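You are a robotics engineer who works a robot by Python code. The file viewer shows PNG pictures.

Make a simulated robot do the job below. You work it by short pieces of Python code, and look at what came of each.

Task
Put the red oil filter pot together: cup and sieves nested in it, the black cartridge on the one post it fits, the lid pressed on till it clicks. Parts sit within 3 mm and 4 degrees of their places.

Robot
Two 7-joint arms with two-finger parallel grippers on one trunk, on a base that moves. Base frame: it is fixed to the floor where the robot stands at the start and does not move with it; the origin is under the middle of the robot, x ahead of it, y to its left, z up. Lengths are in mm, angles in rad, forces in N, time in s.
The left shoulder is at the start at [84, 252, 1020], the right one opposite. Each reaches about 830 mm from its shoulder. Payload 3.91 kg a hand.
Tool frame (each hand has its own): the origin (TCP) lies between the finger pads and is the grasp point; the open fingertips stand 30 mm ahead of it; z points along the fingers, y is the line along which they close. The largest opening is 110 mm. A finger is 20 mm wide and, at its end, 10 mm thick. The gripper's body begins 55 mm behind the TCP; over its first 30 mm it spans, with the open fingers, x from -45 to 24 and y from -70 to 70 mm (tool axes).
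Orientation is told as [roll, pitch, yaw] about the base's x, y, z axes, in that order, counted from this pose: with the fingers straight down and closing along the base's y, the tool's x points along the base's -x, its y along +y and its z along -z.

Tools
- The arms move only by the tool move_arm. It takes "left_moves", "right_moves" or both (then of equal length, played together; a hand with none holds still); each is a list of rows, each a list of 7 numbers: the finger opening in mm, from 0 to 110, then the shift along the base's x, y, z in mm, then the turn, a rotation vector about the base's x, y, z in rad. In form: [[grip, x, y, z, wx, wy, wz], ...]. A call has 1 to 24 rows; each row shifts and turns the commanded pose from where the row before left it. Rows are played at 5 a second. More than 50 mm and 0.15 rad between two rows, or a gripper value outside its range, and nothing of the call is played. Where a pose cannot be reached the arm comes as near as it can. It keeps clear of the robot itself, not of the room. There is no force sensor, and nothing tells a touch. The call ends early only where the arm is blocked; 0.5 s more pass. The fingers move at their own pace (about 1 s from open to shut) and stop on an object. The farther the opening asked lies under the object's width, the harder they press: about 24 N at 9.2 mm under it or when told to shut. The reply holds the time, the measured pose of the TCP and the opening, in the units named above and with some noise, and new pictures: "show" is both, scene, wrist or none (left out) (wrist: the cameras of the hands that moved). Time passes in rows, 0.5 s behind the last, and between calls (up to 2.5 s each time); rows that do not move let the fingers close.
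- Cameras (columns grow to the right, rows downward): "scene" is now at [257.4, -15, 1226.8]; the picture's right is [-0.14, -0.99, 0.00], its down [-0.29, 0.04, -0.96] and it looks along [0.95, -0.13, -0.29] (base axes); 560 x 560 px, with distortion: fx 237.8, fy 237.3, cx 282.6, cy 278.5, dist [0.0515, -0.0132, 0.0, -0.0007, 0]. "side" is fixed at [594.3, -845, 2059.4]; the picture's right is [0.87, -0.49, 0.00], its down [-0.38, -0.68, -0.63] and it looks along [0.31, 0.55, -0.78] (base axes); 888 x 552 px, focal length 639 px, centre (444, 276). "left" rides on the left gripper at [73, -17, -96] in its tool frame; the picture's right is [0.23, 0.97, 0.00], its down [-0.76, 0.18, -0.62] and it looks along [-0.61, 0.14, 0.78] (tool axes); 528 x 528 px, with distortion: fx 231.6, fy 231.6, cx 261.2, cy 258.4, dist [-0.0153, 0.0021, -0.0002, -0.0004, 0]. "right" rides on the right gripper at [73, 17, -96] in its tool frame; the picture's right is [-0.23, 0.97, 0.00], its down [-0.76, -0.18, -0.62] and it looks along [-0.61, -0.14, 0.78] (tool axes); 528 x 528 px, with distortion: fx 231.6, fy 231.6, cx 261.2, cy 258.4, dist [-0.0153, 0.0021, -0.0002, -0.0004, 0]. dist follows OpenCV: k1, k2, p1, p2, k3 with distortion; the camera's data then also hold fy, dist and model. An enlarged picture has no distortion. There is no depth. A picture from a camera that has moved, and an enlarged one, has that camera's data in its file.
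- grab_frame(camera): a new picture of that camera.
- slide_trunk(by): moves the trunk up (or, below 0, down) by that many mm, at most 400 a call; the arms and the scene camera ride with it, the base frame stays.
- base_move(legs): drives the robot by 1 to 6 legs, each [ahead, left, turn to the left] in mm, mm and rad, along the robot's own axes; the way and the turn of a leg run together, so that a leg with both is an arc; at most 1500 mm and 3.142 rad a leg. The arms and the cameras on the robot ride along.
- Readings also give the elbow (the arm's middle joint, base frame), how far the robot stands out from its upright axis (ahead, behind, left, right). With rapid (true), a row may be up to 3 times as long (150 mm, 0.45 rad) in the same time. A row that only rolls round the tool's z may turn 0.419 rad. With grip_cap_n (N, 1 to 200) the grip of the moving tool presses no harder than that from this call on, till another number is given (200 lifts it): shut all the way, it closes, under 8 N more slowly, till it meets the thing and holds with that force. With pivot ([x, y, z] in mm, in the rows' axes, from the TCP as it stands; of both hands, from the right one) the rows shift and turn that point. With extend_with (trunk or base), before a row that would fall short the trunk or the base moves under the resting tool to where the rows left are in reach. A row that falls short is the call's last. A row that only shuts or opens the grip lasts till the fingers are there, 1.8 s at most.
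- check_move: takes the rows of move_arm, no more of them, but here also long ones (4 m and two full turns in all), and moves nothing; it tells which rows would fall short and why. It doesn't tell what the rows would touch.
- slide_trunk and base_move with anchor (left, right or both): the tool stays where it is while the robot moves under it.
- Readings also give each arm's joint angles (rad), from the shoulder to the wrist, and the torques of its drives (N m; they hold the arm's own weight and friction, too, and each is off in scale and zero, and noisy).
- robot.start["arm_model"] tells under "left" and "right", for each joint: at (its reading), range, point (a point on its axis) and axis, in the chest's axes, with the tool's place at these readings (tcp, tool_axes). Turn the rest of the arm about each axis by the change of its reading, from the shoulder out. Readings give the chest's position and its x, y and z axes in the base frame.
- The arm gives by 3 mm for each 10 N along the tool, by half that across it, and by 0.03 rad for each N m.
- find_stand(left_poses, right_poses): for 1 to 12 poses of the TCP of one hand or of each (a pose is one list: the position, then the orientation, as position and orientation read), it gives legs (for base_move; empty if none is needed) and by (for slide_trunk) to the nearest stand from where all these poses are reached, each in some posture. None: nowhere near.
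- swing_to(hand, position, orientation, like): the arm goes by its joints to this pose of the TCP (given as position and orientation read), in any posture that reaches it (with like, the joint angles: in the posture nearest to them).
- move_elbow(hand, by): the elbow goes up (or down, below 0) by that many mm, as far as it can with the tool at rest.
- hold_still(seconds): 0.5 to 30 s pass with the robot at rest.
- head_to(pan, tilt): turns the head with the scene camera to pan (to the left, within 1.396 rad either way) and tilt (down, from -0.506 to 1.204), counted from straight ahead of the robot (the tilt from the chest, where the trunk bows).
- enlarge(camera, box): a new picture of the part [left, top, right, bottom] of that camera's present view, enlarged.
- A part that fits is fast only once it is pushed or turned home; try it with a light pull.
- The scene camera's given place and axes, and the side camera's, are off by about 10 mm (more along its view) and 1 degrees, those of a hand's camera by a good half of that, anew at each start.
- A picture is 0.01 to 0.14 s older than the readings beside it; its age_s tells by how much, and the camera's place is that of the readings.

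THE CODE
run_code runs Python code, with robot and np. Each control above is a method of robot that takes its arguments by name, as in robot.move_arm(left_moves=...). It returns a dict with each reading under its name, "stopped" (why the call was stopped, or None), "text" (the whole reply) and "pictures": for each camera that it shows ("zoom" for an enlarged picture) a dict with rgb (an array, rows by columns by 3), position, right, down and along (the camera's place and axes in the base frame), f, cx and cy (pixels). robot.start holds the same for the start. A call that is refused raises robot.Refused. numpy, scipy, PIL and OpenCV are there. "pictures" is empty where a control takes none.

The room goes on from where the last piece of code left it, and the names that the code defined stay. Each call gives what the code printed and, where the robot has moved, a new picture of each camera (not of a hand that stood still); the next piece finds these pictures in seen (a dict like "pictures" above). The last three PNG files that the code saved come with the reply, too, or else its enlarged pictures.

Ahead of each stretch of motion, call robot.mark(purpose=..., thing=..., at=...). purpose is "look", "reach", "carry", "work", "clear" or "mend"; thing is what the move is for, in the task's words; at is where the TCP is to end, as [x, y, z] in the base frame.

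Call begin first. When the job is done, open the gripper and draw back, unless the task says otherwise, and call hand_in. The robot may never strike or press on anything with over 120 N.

Request:
begin()

```text
The code runs in /workdir/runs/start0.
clock: 0.0
left_position: [392.9, 180.0, 1163.3]
left_orientation: [0.001, 0.0, 0.001]
left_width: 110.2
left_joint angles: [2.88, 0.66, -1.408, 1.731, 2.278, -2.011, 1.286]
left_joint torques: [10.98, -2.84, 4.82, -4.52, 0.33, 0.15, 0.03]
left_elbow: [297.2, 432.0, 1204.9]
right_position: [341.1, -133.5, 1084.1]
right_orientation: [0.0, -0.001, 0.001]
right_width: 110.1
right_joint angles: [2.498, 0.55, -1.035, 2.063, -0.941, 2.011, -1.405]
right_joint torques: [17.71, -0.29, 7.99, -2.48, 0.08, -0.08, -0.04]
right_elbow: [360.6, -406.0, 1129.5]
trunk travel left (down, up): [-280.0, 235.0]
robot x, y, heading: [-3.7, -3.2, 0.002]
stands out: [439.0, 318.0, 503.0, 478.0]
chest position: [67.5, 1.4, 1031.5]
chest axes: [[0.8225, 0.0, -0.5688], [0.0, 1.0, 0.0], [0.5688, 0.0, 0.8225]]
head pan, tilt: [-0.14, 0.297]
at 0 s; pictures: scene, right, left, side
```

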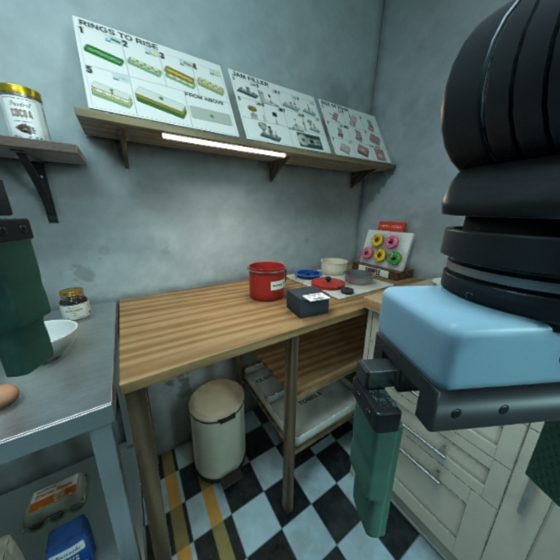

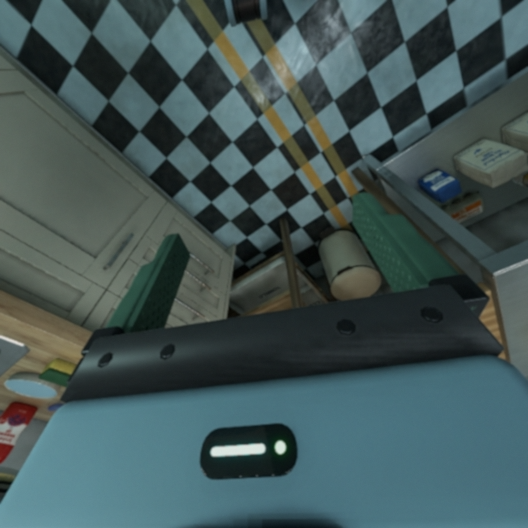

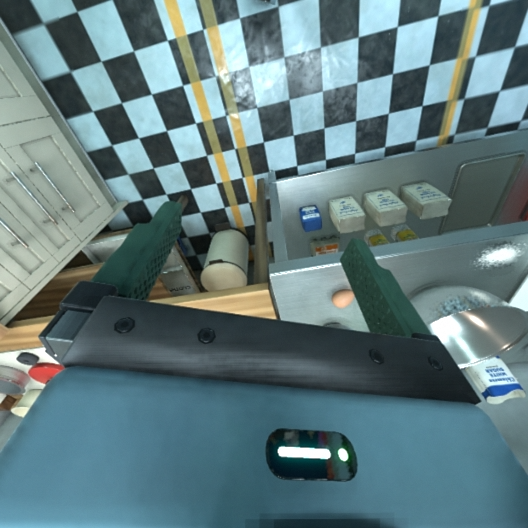

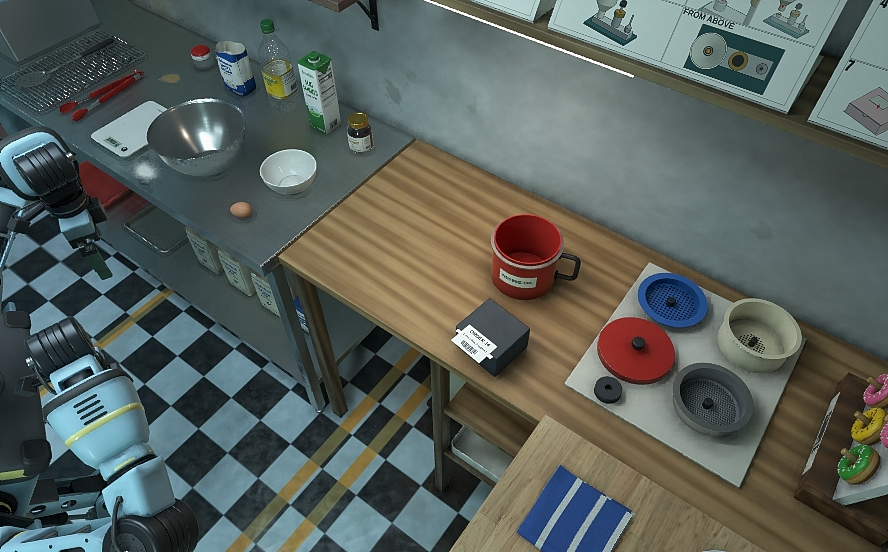

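```python
from PIL import Image
print(robot.start.keys())
for k,v in robot.start['pictures'].items():
    print(k,{a:(b if a!='rgb' else b.shape) for a,b in v.items()})
def save(p,name):
    Image.fromarray(p['rgb'] if isinstance(p,dict) else p).save(name)
r=robot.enlarge(camera='side',box=[560,250,820,490]); z1=r['pictures']['zoom']; save(z1,'a.png'); print({a:(b if a!='rgb' else b.shape) for a,b in z1.items()})
r=robot.enlarge(camera='side',box=[440,200,600,380]); z2=r['pictures']['zoom']; save(z2,'b.png')
r=robot.enlarge(camera='scene',box=[220,55,400,175]); z3=r['pictures']['zoom']; save(z3,'c.png')
print(r['text'])
print(robot.start['arm_model'])
```

```text
dict_keys(['stopped', 'text', 'clock', 'left_position', 'left_orientation', 'left_width', 'left_joint angles', 'left_joint torques', 'left_elbow', 'right_position', 'right_orientation', 'right_width', 'right_joint angles', 'right_joint torques', 'right_elbow', 'trunk travel left (down, up)', 'robot x, y, heading', 'stands out', 'chest position', 'chest axes', 'head pan, tilt', 'pictures', 'arm_model'])
scene {'position': array([ 257.4,  -15. , 1226.8]), 'right': array([-0.1393, -0.9903,  0.    ]), 'down': array([-0.2897,  0.0407, -0.9563]), 'along': array([ 0.9469, -0.1332, -0.2925]), 'f': 237.8, 'cx': 282.6, 'cy': 278.5, 'fy': 237.3, 'dist': array([ 0.0515, -0.0132,  0.    , -0.0007,  0.    ]), 'model': 'radial', 'age_s': 0.024, 'rgb': (560, 560, 3)}
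right {'position': array([ 267.7, -115.2, 1179.6]), 'right': array([ 2.268e-01,  9.740e-01, -2.000e-04]), 'down': array([ 0.7617, -0.1773,  0.6233]), 'along': array([ 0.607 , -0.1414, -0.782 ]), 'f': 231.6, 'cx': 261.2, 'cy': 258.4, 'fy': 231.6, 'dist': array([-0.0153,  0.0021, -0.0002, -0.0004,  0.    ]), 'model': 'radial', 'age_s': 0.049, 'rgb': (528, 528, 3)}
left {'position': array([ 321.9,  162.8, 1260.2]), 'right': array([-2.288e-01,  9.734e-01,  1.000e-04]), 'down': array([0.7624, 0.1791, 0.6219]), 'along': array([ 0.6053,  0.1424, -0.7832]), 'f': 231.6, 'cx': 261.2, 'cy': 258.4, 'fy': 231.6, 'dist': array([-0.0153,  0.0021, -0.0002, -0.0004,  0.    ]), 'model': 'radial', 'age_s': 0.052, 'rgb': (528, 528, 3)}
side {'position': array([ 594.3, -845. , 2059.4]), 'right': array([ 0.8737, -0.4864,  0.    ]), 'down': array([-0.3783, -0.6795, -0.6287]), 'along': array([ 0.3058,  0.5493, -0.7777]), 'f': 638.9, 'cx': 444.0, 'cy': 276.0, 'age_s': 0.031, 'rgb': (552, 888, 3)}
{'position': array([ 594.3, -845. , 2059.4]), 'right': array([ 0.8737, -0.4864,  0.    ]), 'down': array([-0.3783, -0.6795, -0.6287]), 'along': array([ 0.3058,  0.5493, -0.7777]), 'f': 1469.4, 'cx': -121.8, 'cy': 59.8, 'age_s': 0.031, 'rgb': (552, 888, 3)}
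3.16 times; it has an f, cx and cy of its own
{'left': {'at': [2.87927, 0.65886, -1.40813, 1.73137, 2.27731, -2.0101, 1.28701], 'range': [[-1.15192, 2.96706], [-0.40143, 2.56563], [-2.56563, 2.56563], [0.03491, 2.51327], [-2.86234, 2.86234], [-2.00713, 2.00713], [-3.00197, 3.00197]], 'point': [[20.0, 182.0, 0.0], [20.0, 252.0, 0.0], [40.5, 313.1, 76.2], [88.3, 432.4, 272.9], [91.1, 361.4, 347.2], [84.3, 180.1, 450.7], [115.6, 180.0, 405.4]], 'axis': [[0.0, -1.0, 0.0], [-0.9658, 0.0, 0.2593], [-0.2051, -0.6123, -0.7636], [0.9788, -0.1281, -0.1602], [0.0325, 0.8681, -0.4953], [-0.7894, -0.2817, -0.5455], [-0.5687, 0.0007, 0.8226]], 'slides': [False, False, False, False, False, False, False], 'tcp': [192.4, 179.9, 294.4], 'tool_axes': [[-0.8226, -0.0017, -0.5687], [-0.001, 1.0, -0.0016], [0.5687, -0.0007, -0.8226]]}, 'right': {'at': [2.49792, 0.54995, -1.03463, 2.06228, -0.94003, 2.00992, -1.40569], 'range': [[-1.15192, 2.96706], [-0.40143, 2.56563], [-2.56563, 2.56563], [0.03491, 2.51327], [-2.86234, 2.86234], [-2.00713, 2.00713], [-3.00197, 3.00197]], 'point': [[20.0, -182.0, 0.0], [20.0, -252.0, 0.0], [71.1, -304.2, 68.1], [186.1, -403.9, 246.9], [161.9, -319.6, 300.5], [85.9, -133.1, 355.9], [117.1, -133.1, 310.7]], 'axis': [[0.0, -1.0, 0.0], [0.7999, 0.0, -0.6001], [0.5117, -0.5226, 0.682], [-0.8479, -0.4355, 0.3024], [-0.364, 0.8928, 0.2653], [-0.8114, -0.1641, -0.561], [0.5687, 0.0, -0.8225]], 'slides': [False, False, False, False, False, False, False], 'tcp': [193.9, -133.1, 199.6], 'tool_axes': [[-0.8225, 0.0003, -0.5687], [0.0002, 1.0, 0.0002], [0.5687, 0.0, -0.8225]]}}
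at 0 s; pictures: a.png, b.png, c.png
```

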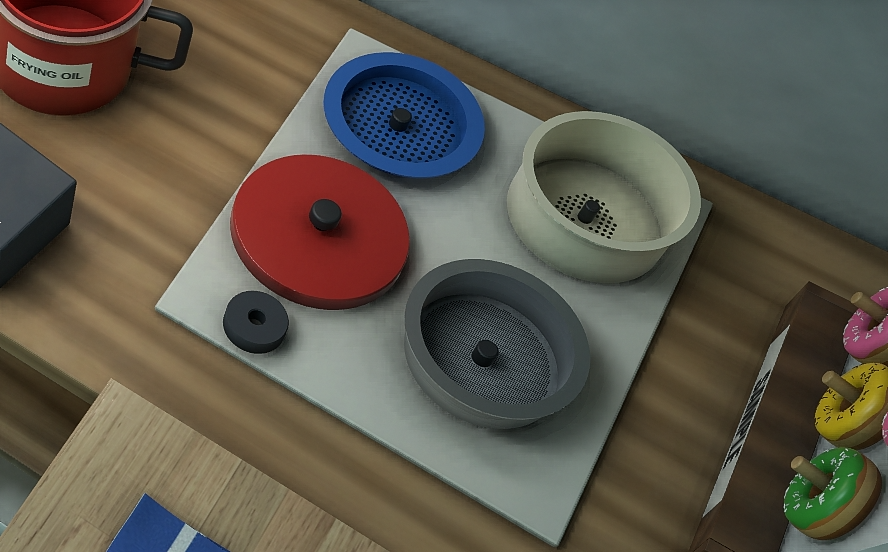

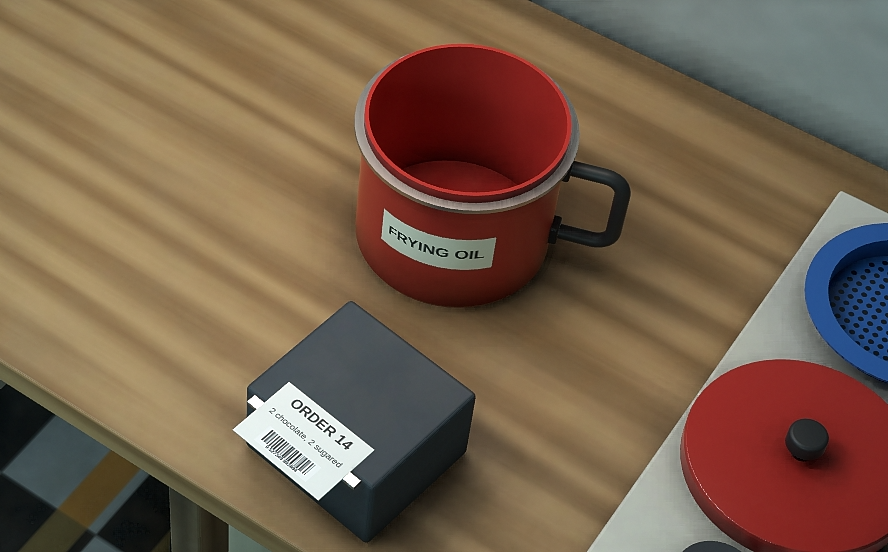

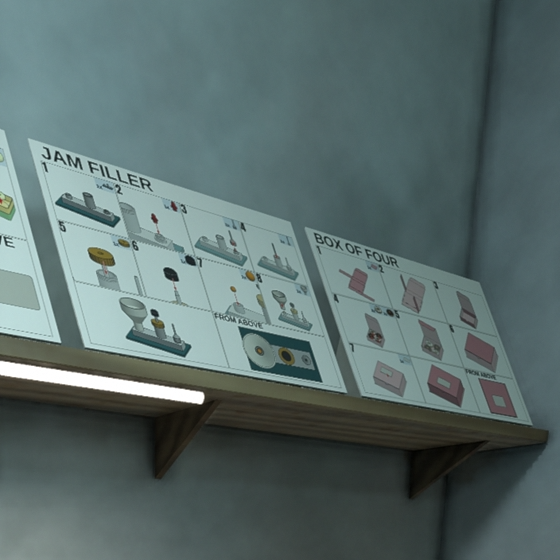

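```python
Z={}
def zoom(cam,box,name=None):
    r=robot.enlarge(camera=cam,box=box); z=r['pictures']['zoom']
    if name: save(z,name+'.png'); Z[name]=z
    return z
zoom('side',[690,285,838,377],'cup0')
zoom('side',[640,352,788,444],'grey0')
zoom('scene',[285,230,379,324],'sc0')
```

```text
at 0 s; pictures: cup0.png, grey0.png, sc0.png
```

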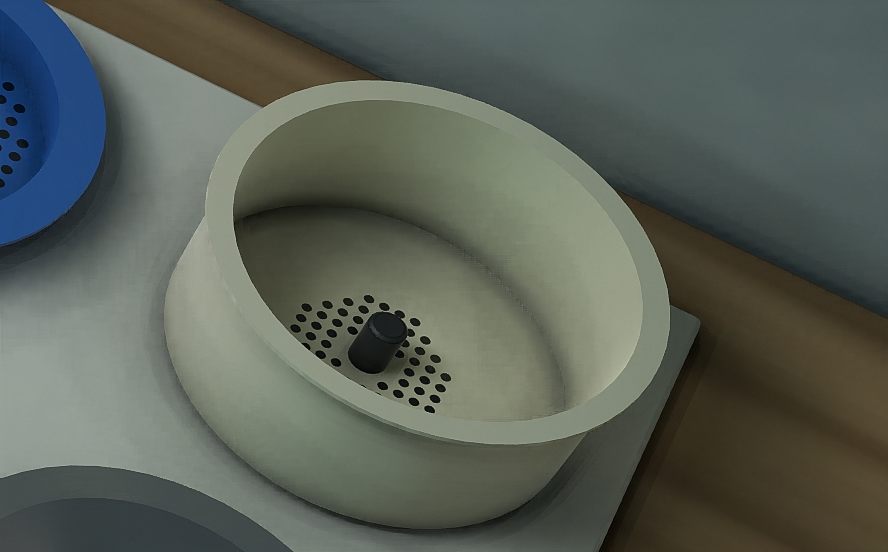

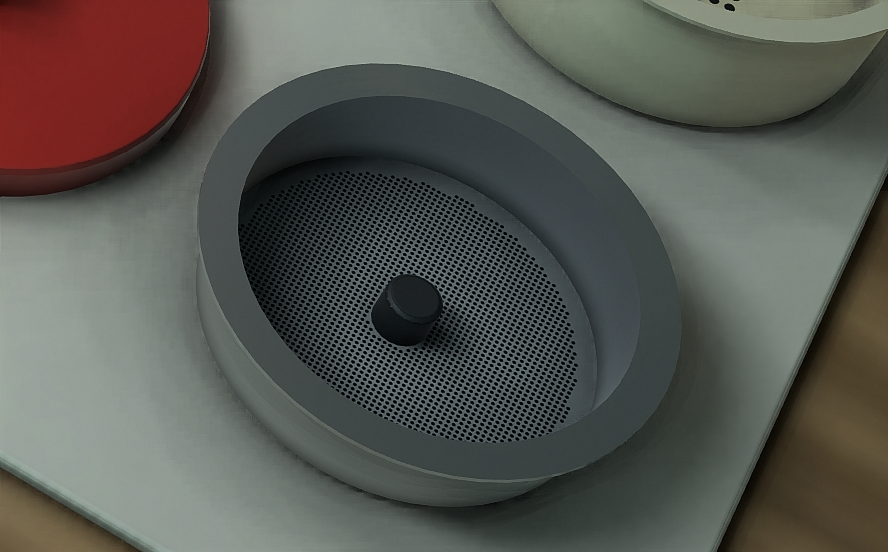

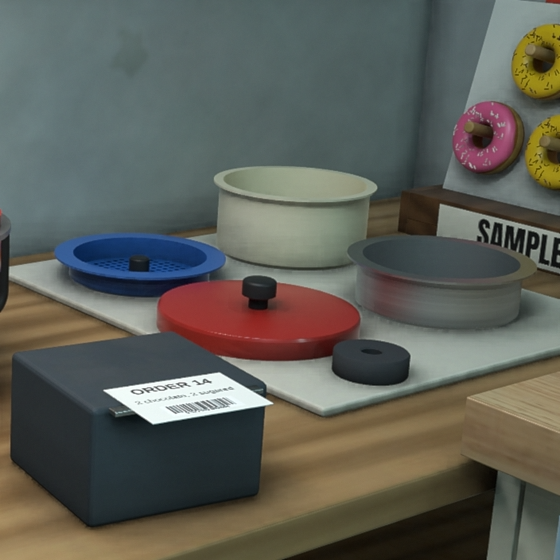

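```python
zoom('side',[565,315,713,407],'lid0')
zoom('side',[600,255,748,347],'blue0')
zoom('side',[460,208,608,300],'pot0')
```

```text
at 0 s; pictures: lid0.png, blue0.png, pot0.png
```

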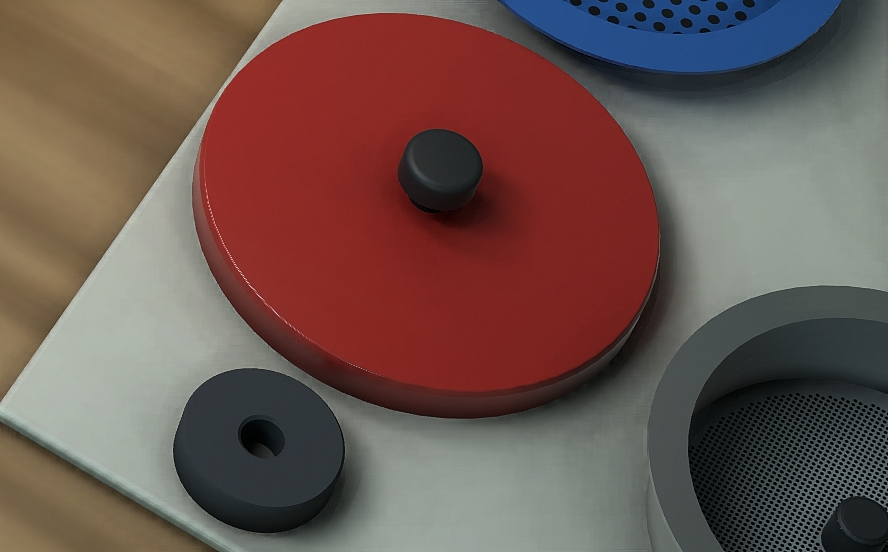

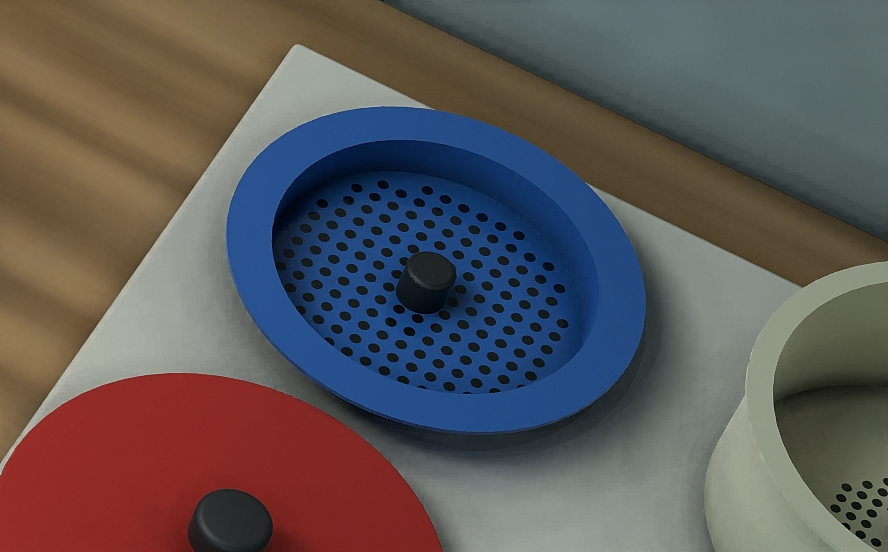

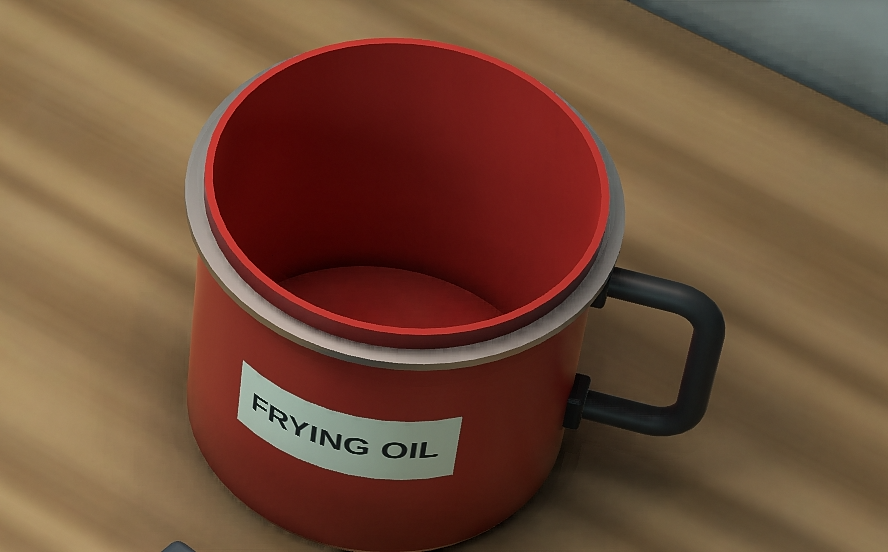

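```python
import cv2
from scipy.optimize import least_squares
from scipy.spatial.transform import Rotation as Rot
def camR(p):
    R=np.array([p['right'],p['down'],p['along']],float)
    u,s,vt=np.linalg.svd(R); return u@vt
def proj(p,X):
    X=np.atleast_2d(np.array(X,float)); c=(X-p['position'])@camR(p).T
    x=c[:,0]/c[:,2]; y=c[:,1]/c[:,2]
    if 'dist' in p and p['dist'] is not None:
        k1,k2,p1,p2,k3=p['dist']; r2=x*x+y*y; d=1+k1*r2+k2*r2**2+k3*r2**3
        x,y=x*d+2*p1*x*y+p2*(r2+2*x*x), y*d+p1*(r2+2*y*y)+2*p2*x*y
    return np.stack([p['f']*x+p['cx'],p.get('fy',p['f'])*y+p['cy']],1)
def ray(p,uv):
    uv=np.atleast_2d(np.array(uv,float))
    K=np.array([[p['f'],0,p['cx']],[0,p.get('fy',p['f']),p['cy']],[0,0,1]])
    if 'dist' in p and p['dist'] is not None:
        n=cv2.undistortPointsIter(uv.reshape(-1,1,2),K,np.array(p['dist'],float),None,None,(3,50,1e-9)).reshape(-1,2)
    else: n=(uv-[p['cx'],p['cy']])/[K[0,0],K[1,1]]
    d=np.c_[n,np.ones(len(n))]@camR(p); return d/np.linalg.norm(d,axis=1)[:,None]
def onz(p,uv,z):
    d=ray(p,uv); t=(z-p['position'][2])/d[:,2]; return p['position']+d*t[:,None]
def tri(*obs):
    A=np.zeros((3,3));b=np.zeros(3)
    for p,uv in obs:
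        d=ray(p,uv)[0]; M=np.eye(3)-np.outer(d,d); A+=M; b+=M@p['position']
    X=np.linalg.solve(A,b)
    res=[np.linalg.norm(np.cross(ray(p,uv)[0],X-p['position'])) for p,uv in obs]
    return X.round(1),np.round(res,1)
np.set_printoptions(suppress=True,precision=3,linewidth=150)
print('lid knob',tri((Z['sc0'],(259,280)),(Z['lid0'],(443,159))))
print('blue knob',tri((Z['sc0'],(139,257)),(Z['blue0'],(431,271))))
print('cart',tri((Z['sc0'],(371,351)),(Z['lid0'],(261,436))))
print('cup rim',tri((Z['sc0'],(296,183)),(Z['cup0'],(437,262))))
print('grey rim',tri((Z['sc0'],(442,257)),(Z['grey0'],(440,271))))
print('mat corner',tri((Z['sc0'],(325,410)),(Z['lid0'],(0,412))))
zoom('scene',[230,235,324,329],'sc1')
print('pot',onz(Z['pot0'],(407,186),980))
S=robot.start['pictures']['side']; SC=robot.start['pictures']['scene']
print('table corner front-left',tri((S,(279,257)),(SC,(120,386))))
print('table corner back-left',tri((S,(415,139)),(SC,(119,299))))
print('counter corner',tri((S,(545,415)),(Z['sc0'],(467,397))))
```

```text
lid knob (array([1330.3, -389. ,  894.8]), array([2.3, 2.3]))
blue knob (array([1486.1, -328. ,  872.7]), array([1.4, 1.4]))
cart (array([1214.1, -438.8,  871.5]), array([2.7, 2.7]))
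cup rim (array([1567.7, -503.6,  919.9]), array([3.1, 3.1]))
grey rim (array([1373.9, -567.6,  895.3]), array([2.6, 2.6]))
mat corner (array([1148.9, -379.4,  853. ]), array([2.5, 2.5]))
pot [[1238.43   -80.797  980.   ]]
table corner front-left (array([741. , 270.7, 845.8]), array([3.2, 3.2]))
table corner back-left (array([1243.7,  501.4,  860.3]), array([6., 6.]))
counter corner (array([1052.3, -434.3,  897. ]), array([2.2, 2.2]))
at 0 s; pictures: sc1.png
```

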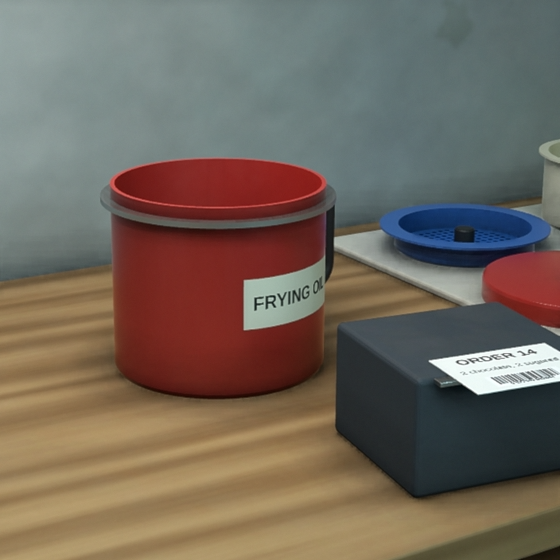

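```python
print('pot rim',tri((Z['sc1'],(218,182)),(Z['pot0'],(407,186))))
from PIL import ImageDraw
def topview(p,z,xr,yr,s,name,grid=100):
    xs=np.arange(xr[1],xr[0],-s); ys=np.arange(yr[1],yr[0],-s)
    XX,YY=np.meshgrid(xs,ys,indexing='ij')
    uv=proj(p,np.c_[XX.ravel(),YY.ravel(),np.full(XX.size,z)]).astype(np.float32)
    im=cv2.remap(p['rgb'],uv[:,0].reshape(XX.shape),uv[:,1].reshape(XX.shape),cv2.INTER_LINEAR)
    I=Image.fromarray(im); d=ImageDraw.Draw(I)
    for x in range(int(np.ceil(xr[0]/grid)*grid),int(xr[1]),grid):
        r=(xr[1]-x)/s; d.line([(0,r),(10,r)],fill='yellow'); d.text((12,r-5),str(x),fill='yellow')
        for y in range(int(np.ceil(yr[0]/grid)*grid),int(yr[1]),grid):
            c=(yr[1]-y)/s; d.ellipse([c-1,r-1,c+1,r+1],fill='yellow')
    for y in range(int(np.ceil(yr[0]/grid)*grid),int(yr[1]),grid):
        c=(yr[1]-y)/s; d.text((c-10,2),str(y),fill='yellow')
    I.save(name)
topview(S,850,(0,1900),(-1100,900),2,'top.png')
topview(S,0,(0,1900),(-1100,900),2,'top0.png')
print('table front edge',onz(S,[(279,257),(430,356),(535,421)],850))
print('counter',onz(S,[(545,415),(449,551),(750,551)],897))
print('counter scene',onz(SC,[(363,297),(380,303)],897))
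```

```text
pot rim (array([1235.4,  -84.5,  985. ]), array([0.1, 0.1]))
table front edge [[ 739.937  262.634  850.   ]
 [ 932.213 -174.397  850.   ]
 [1046.848 -416.885  850.   ]]
counter [[1053.968 -432.433  897.   ]
 [ 760.42  -564.438  897.   ]
 [1216.866 -818.551  897.   ]]
counter scene [[1046.806 -431.554  897.   ]
 [ 984.368 -463.941  897.   ]]
at 0 s; pictures: top.png, top0.png
```

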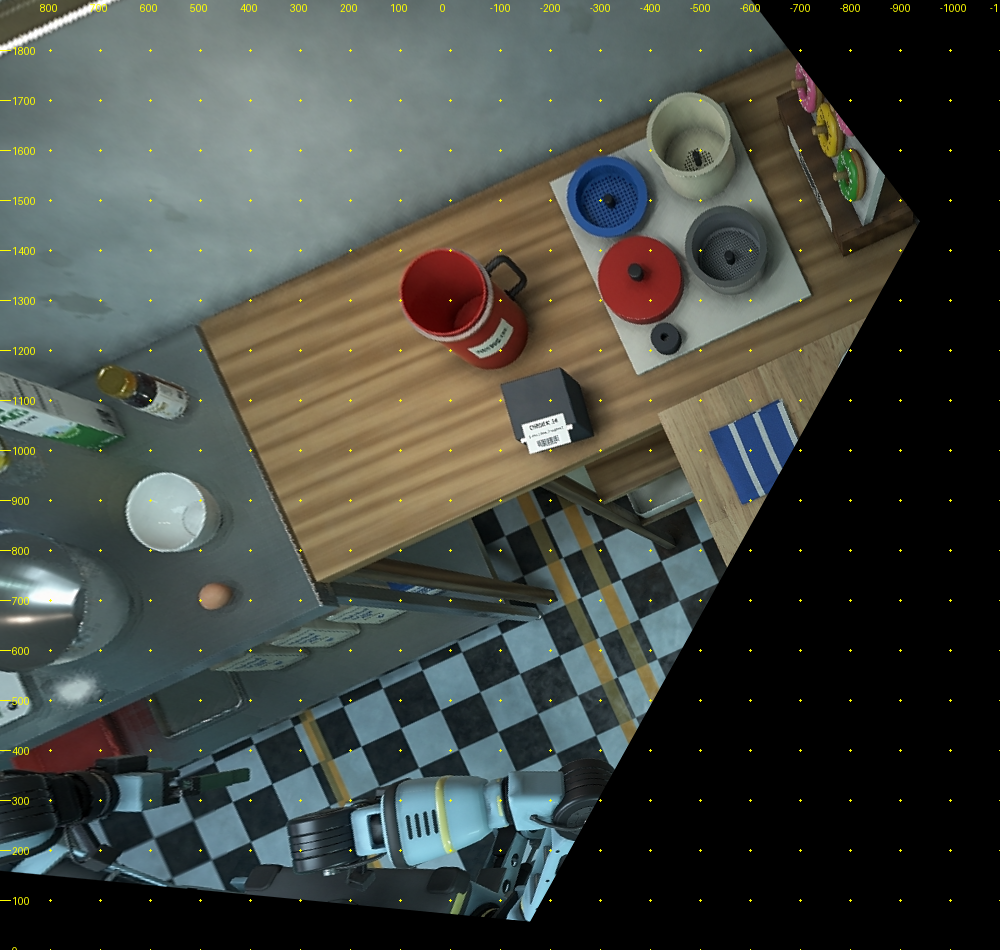

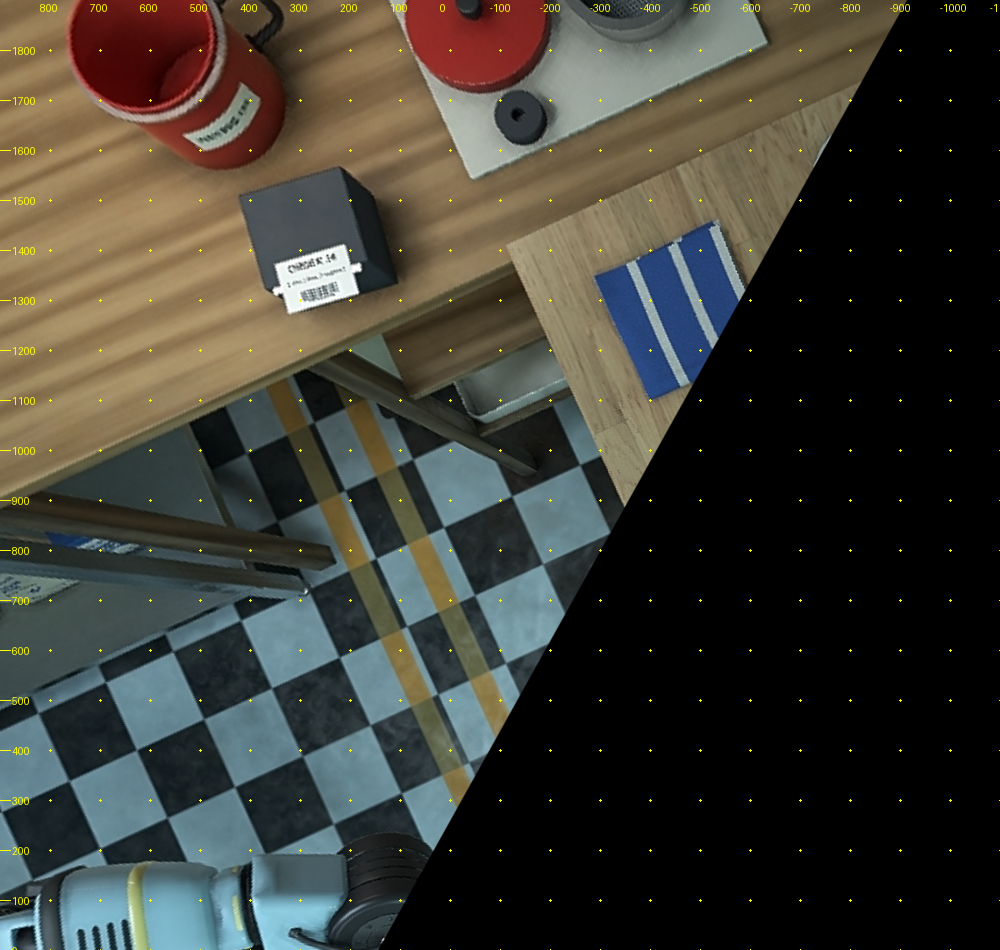

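```python
from scipy.ndimage import map_coordinates, gaussian_filter
def circ(c,r,a):
    return np.c_[c[0]+r*np.cos(a),c[1]+r*np.sin(a),np.full(len(a),c[2])]
def fitpts(p,pts,z):
    P=onz(p,pts,z); A=np.c_[2*P[:,:2],np.ones(len(P))]; s=np.linalg.lstsq(A,(P[:,:2]**2).sum(1),rcond=None)[0]
    return np.array([s[0],s[1],z]),np.sqrt(s[2]+s[0]**2+s[1]**2)
def edgepts(p,c,r,w=5,a=None,sig=1.0,minG=1.0):
    if a is None: a=np.linspace(0,2*np.pi,120,endpoint=False)
    im=np.stack([gaussian_filter(p['rgb'][...,k].astype(float),sig) for k in range(3)],-1)
    uv=proj(p,circ(c,r,a)); t=proj(p,circ(c,r,a+0.01))-proj(p,circ(c,r,a-0.01)); n=np.c_[t[:,1],-t[:,0]]; n/=np.linalg.norm(n,axis=1)[:,None]
    s=np.arange(-w,w+.01,0.25); out=[]
    H,W=im.shape[:2]
    for q,nn in zip(uv,n):
        pts=q+s[:,None]*nn
        if pts.min()<1 or pts[:,0].max()>W-2 or pts[:,1].max()>H-2: continue
        v=np.stack([map_coordinates(im[...,k],[pts[:,1],pts[:,0]],order=3,prefilter=False) for k in range(3)],-1)
        g=np.linalg.norm(np.gradient(v,axis=0),axis=1)*4; i=np.argmax(g)
        if 0<i<len(s)-1 and g[i]>minG:
            d=0.5*(g[i-1]-g[i+1])/(g[i-1]-2*g[i]+g[i+1]-1e-9); out.append(q+(s[i]+0.25*d)*nn)
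    return np.array(out)
def refine(p,c,r,w=5,a=None,it=3,sig=1.0,fixr=False):
    c=np.array(c,float)
    for i in range(it):
        E=edgepts(p,c,r,w,a,sig); P=onz(p,E,c[2])
        if fixr:
            s=least_squares(lambda x:np.hypot(P[:,0]-x[0],P[:,1]-x[1])-r,[c[0],c[1]],loss='cauchy',f_scale=0.2); c[:2]=s.x[:2]
        else:
            s=least_squares(lambda x:np.hypot(P[:,0]-x[0],P[:,1]-x[1])-x[2],[c[0],c[1],r],loss='cauchy',f_scale=0.2); c[:2]=s.x[:2]; r=s.x[2]
        w=max(2,w*0.6)
    return c,r,np.median(np.abs(s.fun)),E
G={}
def F(name,pic,pts,z,w=4,a=None):
    c,r=fitpts(Z[pic],pts,z); c,r,e,E=refine(Z[pic],c,r,w,a); G[name]=(c,r,pic,E); print(name,c.round(1),'d=%.1f'%(2*r),'err %.2f'%e,len(E))
F('cup_o','cup0',[(206,200),(370,80),(669,310),(500,444)],920)
F('cup_i','cup0',[(234,205),(380,100),(642,305),(500,422)],920)
F('grey_o','grey0',[(198,220),(380,64),(681,325),(500,478)],895)
F('grey_i','grey0',[(238,225),(385,96),(640,315),(495,443)],895)
F('blue_o','blue0',[(227,235),(390,106),(646,305),(485,431)],875)
F('blue_i','blue0',[(272,240),(400,140),(599,290),(475,393)],875)
F('pot_o','pot0',[(205,180),(390,38),(610,195),(420,335)],985,w=2.5)
F('pot_i','pot0',[(213,180),(390,44),(602,195),(420,328)],985,w=2.5)
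F('lid','lid0',[(203,165),(390,13),(660,235),(465,392)],870)
F('cart_o','lid0',[(181,420),(250,368),(344,450),(280,506)],872)
F('cart_i','lid0',[(238,433),(257,415),(285,440),(265,458)],872,w=3)
for nm,pic,pts,z in [('cup post','cup0',[(349,355),(370,374),(389,362),(360,371)],857),('grey knob','grey0',[(372,315),(405,345),(430,332),(382,337)],857),('blue knob','blue0',[(397,290),(425,314),(447,302),(405,307)],857),('lid knob','lid0',[(398,175),(440,211),(478,190),(410,200)],886)]:
    c,r=fitpts(Z[pic],pts,z); print(nm,c.round(1),2*r)
```

```text
cup_o [1572.2 -498.6  920. ] d=158.0 err 0.17 112
cup_i [1572.1 -498.6  920. ] d=139.8 err 0.15 118
grey_o [1377.6 -562.8  895. ] d=157.9 err 0.12 114
grey_i [1377.6 -562.8  895. ] d=131.6 err 0.10 110
blue_o [1489.2 -325.4  875. ] d=157.5 err 0.13 110
blue_i [1489.1 -325.3  875. ] d=123.0 err 0.14 116
pot_o [1236.6  -82.1  985. ] d=152.2 err 0.18 119
pot_i [1236.6  -82.   985. ] d=146.1 err 0.18 120
lid [1333.1 -386.7  870. ] d=163.2 err 0.19 106
cart_o [1216.4 -436.9  872. ] d=54.8 err 0.07 92
cart_i [1215.6 -437.5  872. ] d=15.4 err 0.07 110
cup post [1569.5 -500.7  857. ] 14.265573602803451
grey knob [1376.3 -563.9  857. ] 19.696832326269583
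blue knob [1488.1 -326.8  857. ] 19.15681087869469
lid knob [1330.4 -389.   886. ] 28.761803052927753
at 0 s; pictures: none, as the robot has not moved
```

```python
TH=np.radians(24.3); U=np.array([np.cos(TH),np.sin(TH)]); V=np.array([-np.sin(TH),np.cos(TH)])
def uv_(p): return np.array([np.dot(p[:2],U),np.dot(p[:2],V)]).round(0)
for yaw in (-0.3,0.2):
  for name,poses in [('cup',[[1570,-500,890,0,0,yaw],[1570,-500,1000,0,0,yaw]]),
      ('all',[[1570,-500,890,0,0,yaw],[1570,-500,1000,0,0,yaw],[1236,-83,1050,0,0,yaw],[1236,-83,950,0,0,yaw],[1215,-438,885,0,0,yaw],[1376,-564,890,0,0,yaw],[1488,-327,890,0,0,yaw]])]:
    r=robot.find_stand(right_poses=poses)
    print(yaw,name,r['text'])
print({k:v for k,v in r.items() if k!='pictures'})
```

```text
-0.3 cup legs: None
by: None
-0.3 all legs: None
by: None
0.2 cup legs: None
by: None
0.2 all legs: None
by: None
{'stopped': None, 'text': 'legs: None\nby: None', 'legs': None, 'by': None}
at 0 s; pictures: scene, side
```

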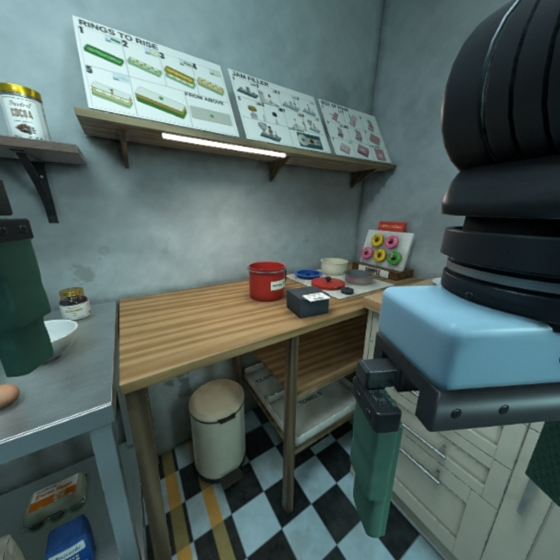

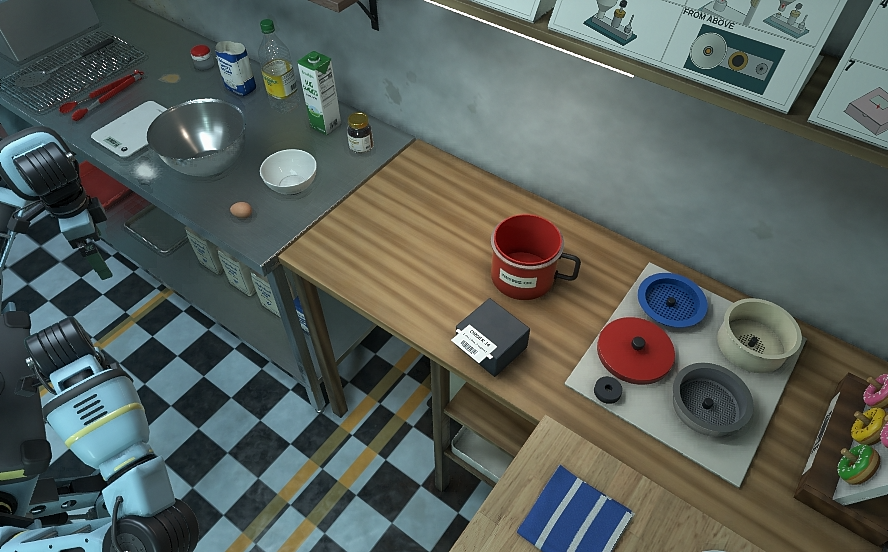

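```python
for pose in [[1236,-83,1050,0,0,0],[1215,-438,885,0,0,0],[1330,-389,910,0,0,0],[1376,-564,890,0,0,0],[1488,-327,890,0,0,0],[1570,-500,890,0,-0.3,0],[1570,-500,890,0,-0.8,0],[600,-252,890,0,0,0],[700,-252,890,0,0,0],[750,-252,890,0,0,0],[800,-252,890,0,0,0],[850,-252,890,0,0,0],[900,-252,890,0,0,0],[1000,-252,890,0,0,0]]:
    r=robot.find_stand(right_poses=[pose]); print(pose,r['legs'],r['by'])
p0=np.array(robot.start['right_position'])
for tgt in [(700,-252,890),(750,-252,890),(800,-252,890),(900,-252,890)]:
    r=robot.check_move(right_moves=[[110,*(np.array(tgt)-p0),0,0,0]]); print(tgt,r['text'])
```

```text
[1236, -83, 1050, 0, 0, 0] [[600.0, -75.0, 0.0], [0.0, 0.0, 0.524]] 0.0
[1215, -438, 885, 0, 0, 0] [[600.0, -75.0, 0.0], [0.0, 0.0, 0.262]] 0.0
[1330, -389, 910, 0, 0, 0] [[675.0, -300.0, 0.0], [0.0, 0.0, 0.524]] 0.0
[1376, -564, 890, 0, 0, 0] [[675.0, -300.0, 0.0], [0.0, 0.0, 0.524]] 0.0
[1488, -327, 890, 0, 0, 0] [[675.0, -300.0, 0.0], [0.0, 0.0, 1.047]] 200.0
[1570, -500, 890, 0, -0.3, 0] None None
[1570, -500, 890, 0, -0.8, 0] [[675.0, -300.0, 0.0], [0.0, 0.0, 0.524]] -100.0
[600, -252, 890, 0, 0, 0] [] 0.0
[700, -252, 890, 0, 0, 0] [[150.0, 0.0, 0.0]] 0.0
[750, -252, 890, 0, 0, 0] [[150.0, 0.0, 0.0]] 0.0
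[800, -252, 890, 0, 0, 0] [[225.0, 0.0, 0.0]] 0.0
[850, -252, 890, 0, 0, 0] [[300.0, 0.0, 0.0]] 0.0
[900, -252, 890, 0, 0, 0] [[300.0, 0.0, 0.0]] 0.0
[1000, -252, 890, 0, 0, 0] [[450.0, 0.0, 0.0]] 0.0
(700, -252, 890) every row is in reach
(750, -252, 890) right hand would fall short: row 1 (row 1: joint 7 at its end (1 is at the shoulder); short by 31.0 mm and 0.0 rad; no clear posture reaches the last pose from here; it does with the base 100.0 mm ahead and 0.0 to the left; it does with the tool turned by [0.0, -0.524, 0.0] rad about the base axes; with extend_with the robot looks for a place from which the rows are in reach)
(800, -252, 890) right hand would fall short: row 1 (row 1: joint 7 at its end (1 is at the shoulder); short by 89.0 mm and 0.0 rad; no clear posture reaches the last pose from here; it does with the base 200.0 mm ahead and 0.0 to the left; with extend_with the robot looks for a place from which the rows are in reach)
(900, -252, 890) right hand would fall short: row 1 (row 1: the arm is stretched; short by 201.0 mm and 0.0 rad; no clear posture reaches the last pose from here; it does with the base 300.0 mm ahead and 0.0 to the left; with extend_with the robot looks for a place from which the rows are in reach)
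at 0 s; pictures: scene, side
```

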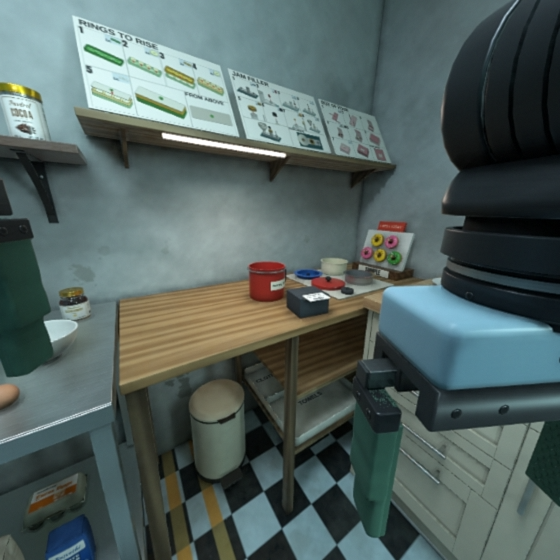

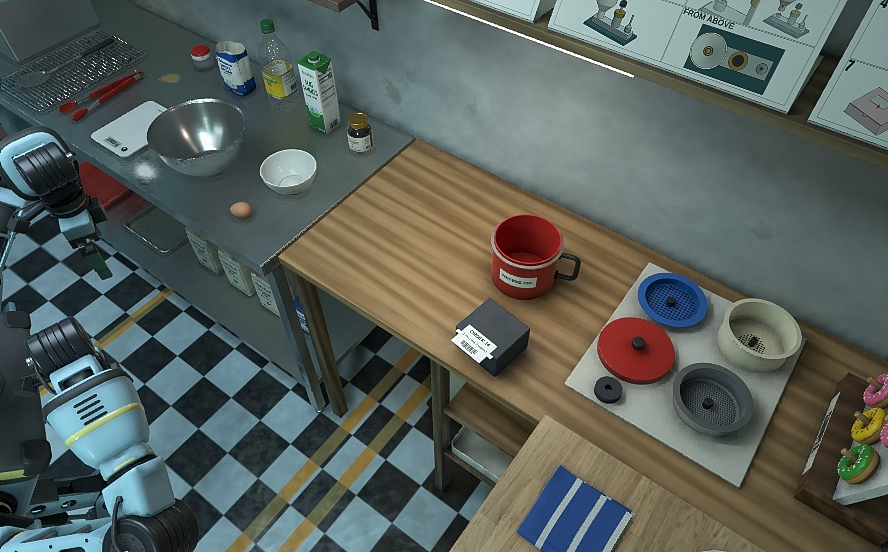

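```python
P0=robot.start['pictures']
print(onz(P0['right'],[(232,22),(266,18)],100),onz(P0['left'],[(265,3)],100))
zoom('right',[190,0,310,120],'w0')
zoom('side',[0,280,300,552],'w1')
for h,pose in [('left',[1000,900,1000,0,0,0]),('left',[900,1000,1000,0,0,0.4]),('right',[700,-1100,1000,0,0,0]),('right',[500,-1200,1000,0,0,-1]),('right',[-700,0,1000,0,0,0]),('right',[1300,-252,890,0,0,0]),('right',[1400,-252,890,0,0,0]),('right',[1500,-252,890,0,0,0])]:
    r=robot.find_stand(**{h+'_poses':[pose]}); L=r['legs']; print(h,pose,L,r['by'], uv_(np.array(L[0][:2])) if L else None)
```

```text
[[ 108.874 -177.335  100.   ]
 [ 125.23   -65.634  100.   ]] [[124.012 130.275 100.   ]]
left [1000, 900, 1000, 0, 0, 0] [[375.0, 525.0, 0.0], [0.0, 0.0, -0.262]] 100.0 [558. 324.]
left [900, 1000, 1000, 0, 0, 0.4] [[375.0, 525.0, 0.0]] 100.0 [558. 324.]
right [700, -1100, 1000, 0, 0, 0] [[375.0, -450.0, 0.0]] 0.0 [ 157. -564.]
right [500, -1200, 1000, 0, 0, -1] [[225.0, -525.0, 0.0]] 0.0 [ -11. -571.]
right [-700, 0, 1000, 0, 0, 0] [[-300.0, 75.0, 0.0]] 100.0 [-243.  192.]
right [1300, -252, 890, 0, 0, 0] [[600.0, -75.0, 0.0], [0.0, 0.0, 0.524]] 0.0 [ 516. -315.]
right [1400, -252, 890, 0, 0, 0] [[600.0, -150.0, 0.0], [0.0, 0.0, 1.047]] 0.0 [ 485. -384.]
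right [1500, -252, 890, 0, 0, 0] [[675.0, -300.0, 0.0], [0.0, 0.0, 1.571]] 200.0 [ 492. -551.]
at 0 s; pictures: scene, side, w0.png, w1.png
```

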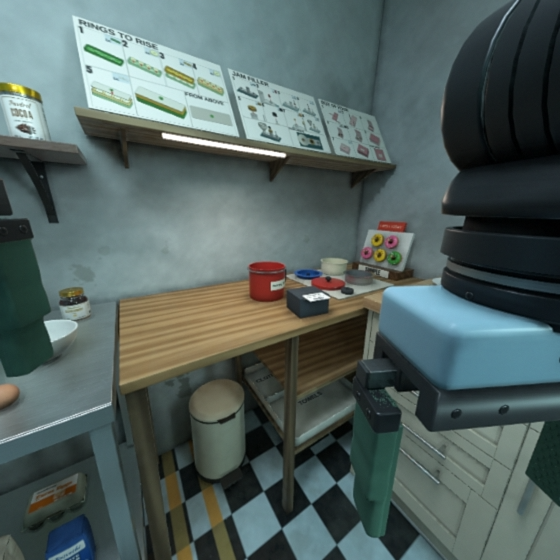

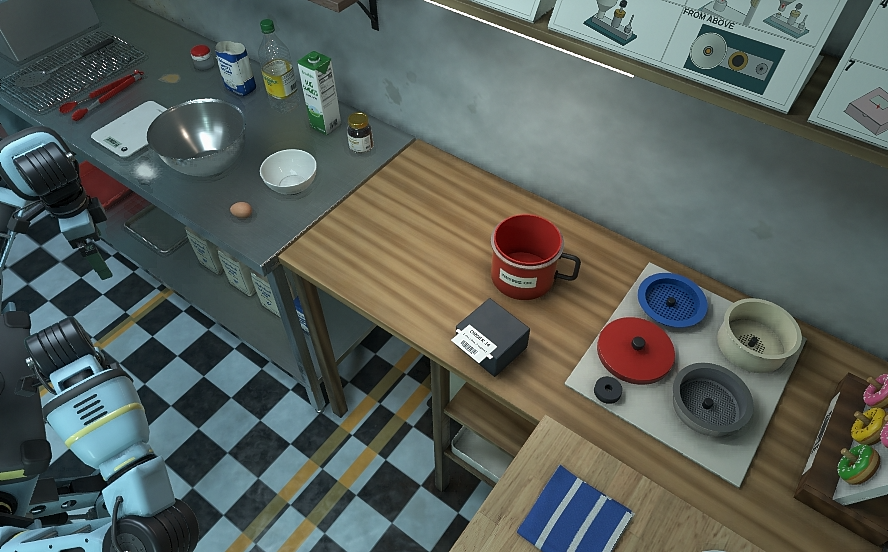

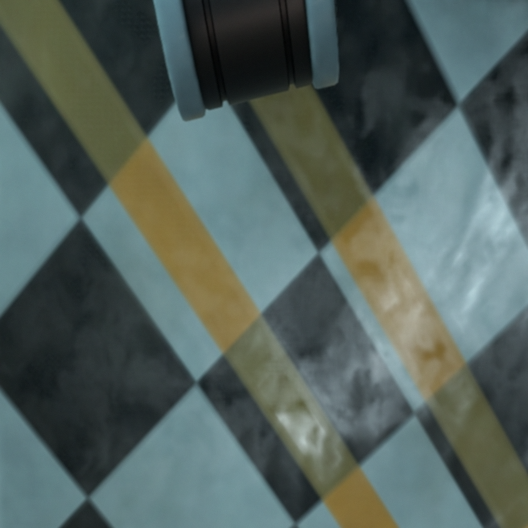

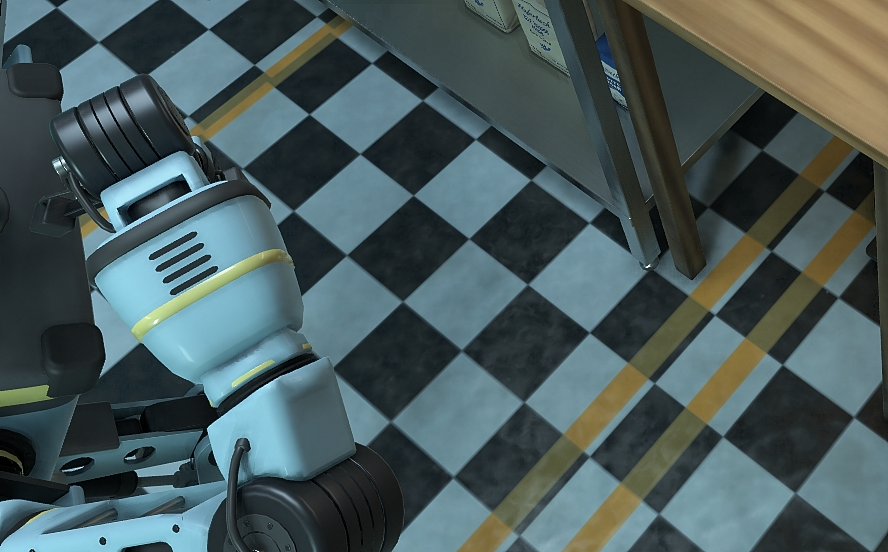

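```python
import time
def W(u,v): return u*U+v*V
t0=time.time(); found={}
for u in (0,150,300,450,600):
  for v in (-1200,-1280,-1360,-1420):
    for h in ('left','right'):
        p=W(u,v); r=robot.find_stand(**{h+'_poses':[[p[0],p[1],950,0,0,TH-1.0]]}); L=r['legs']
        if L:
            tr=sum(l[2] for l in L); q=uv_(np.array(L[0][:2])); print(h,u,v,'->',q,'head(table) %.0f'%np.degrees(tr-TH),r['by'])
        if time.time()-t0>100: break
print(time.time()-t0)
```

```text
left 0 -1200 -> [ -79. -540.] head(table) -114 0.0
right 0 -1200 -> [  51. -434.] head(table) -24 0.0
left 0 -1280 -> [-110. -609.] head(table) -114 0.0
right 0 -1280 -> [  88. -534.] head(table) -24 0.0
left 0 -1360 -> [-278. -615.] head(table) -114 0.0
right 0 -1360 -> [  57. -602.] head(table) -24 0.0
right 0 -1420 -> [  57. -602.] head(table) -24 100.0
left 150 -1200 -> [ -79. -540.] head(table) -114 0.0
right 150 -1200 -> [ 119. -465.] head(table) -24 0.0
left 150 -1280 -> [-110. -609.] head(table) -114 0.0
right 150 -1280 -> [  88. -534.] head(table) -24 0.0
left 150 -1360 -> [-110. -609.] head(table) -114 0.0
right 150 -1360 -> [ 225. -595.] head(table) -24 0.0
right 150 -1420 -> [ 293. -626.] head(table) -24 100.0
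left 300 -1200 -> [  88. -534.] head(table) -114 0.0
right 300 -1200 -> [ 187. -496.] head(table) -24 0.0
left 300 -1280 -> [  57. -602.] head(table) -114 0.0
right 300 -1280 -> [ 256. -527.] head(table) -24 0.0
left 300 -1360 -> [ 126. -633.] head(table) -114 100.0
right 300 -1360 -> [ 225. -595.] head(table) -24 0.0
right 300 -1420 -> [ 293. -626.] head(table) -24 100.0
left 450 -1200 -> [ 126. -633.] head(table) -84 0.0
right 450 -1200 -> [ 157. -564.] head(table) -24 0.0
left 450 -1280 -> [ 225. -595.] head(table) -114 0.0
right 450 -1280 -> [ 225. -595.] head(table) -24 0.0
left 450 -1360 -> [ 126. -633.] head(table) -114 100.0
right 450 -1360 -> [ 293. -626.] head(table) -24 100.0
right 450 -1420 -> [ 461. -620.] head(table) -24 100.0
left 600 -1200 -> [ 225. -595.] head(table) -114 0.0
right 600 -1200 -> [ 324. -558.] head(table) -24 0.0
left 600 -1280 -> [ 293. -626.] head(table) -114 100.0
right 600 -1280 -> [ 393. -589.] head(table) -24 0.0
left 600 -1360 -> [ 293. -626.] head(table) -114 100.0
right 600 -1360 -> [ 461. -620.] head(table) -24 100.0
right 600 -1420 -> [ 461. -620.] head(table) -9 100.0
20.88326621055603
at 0 s; pictures: scene, side
```

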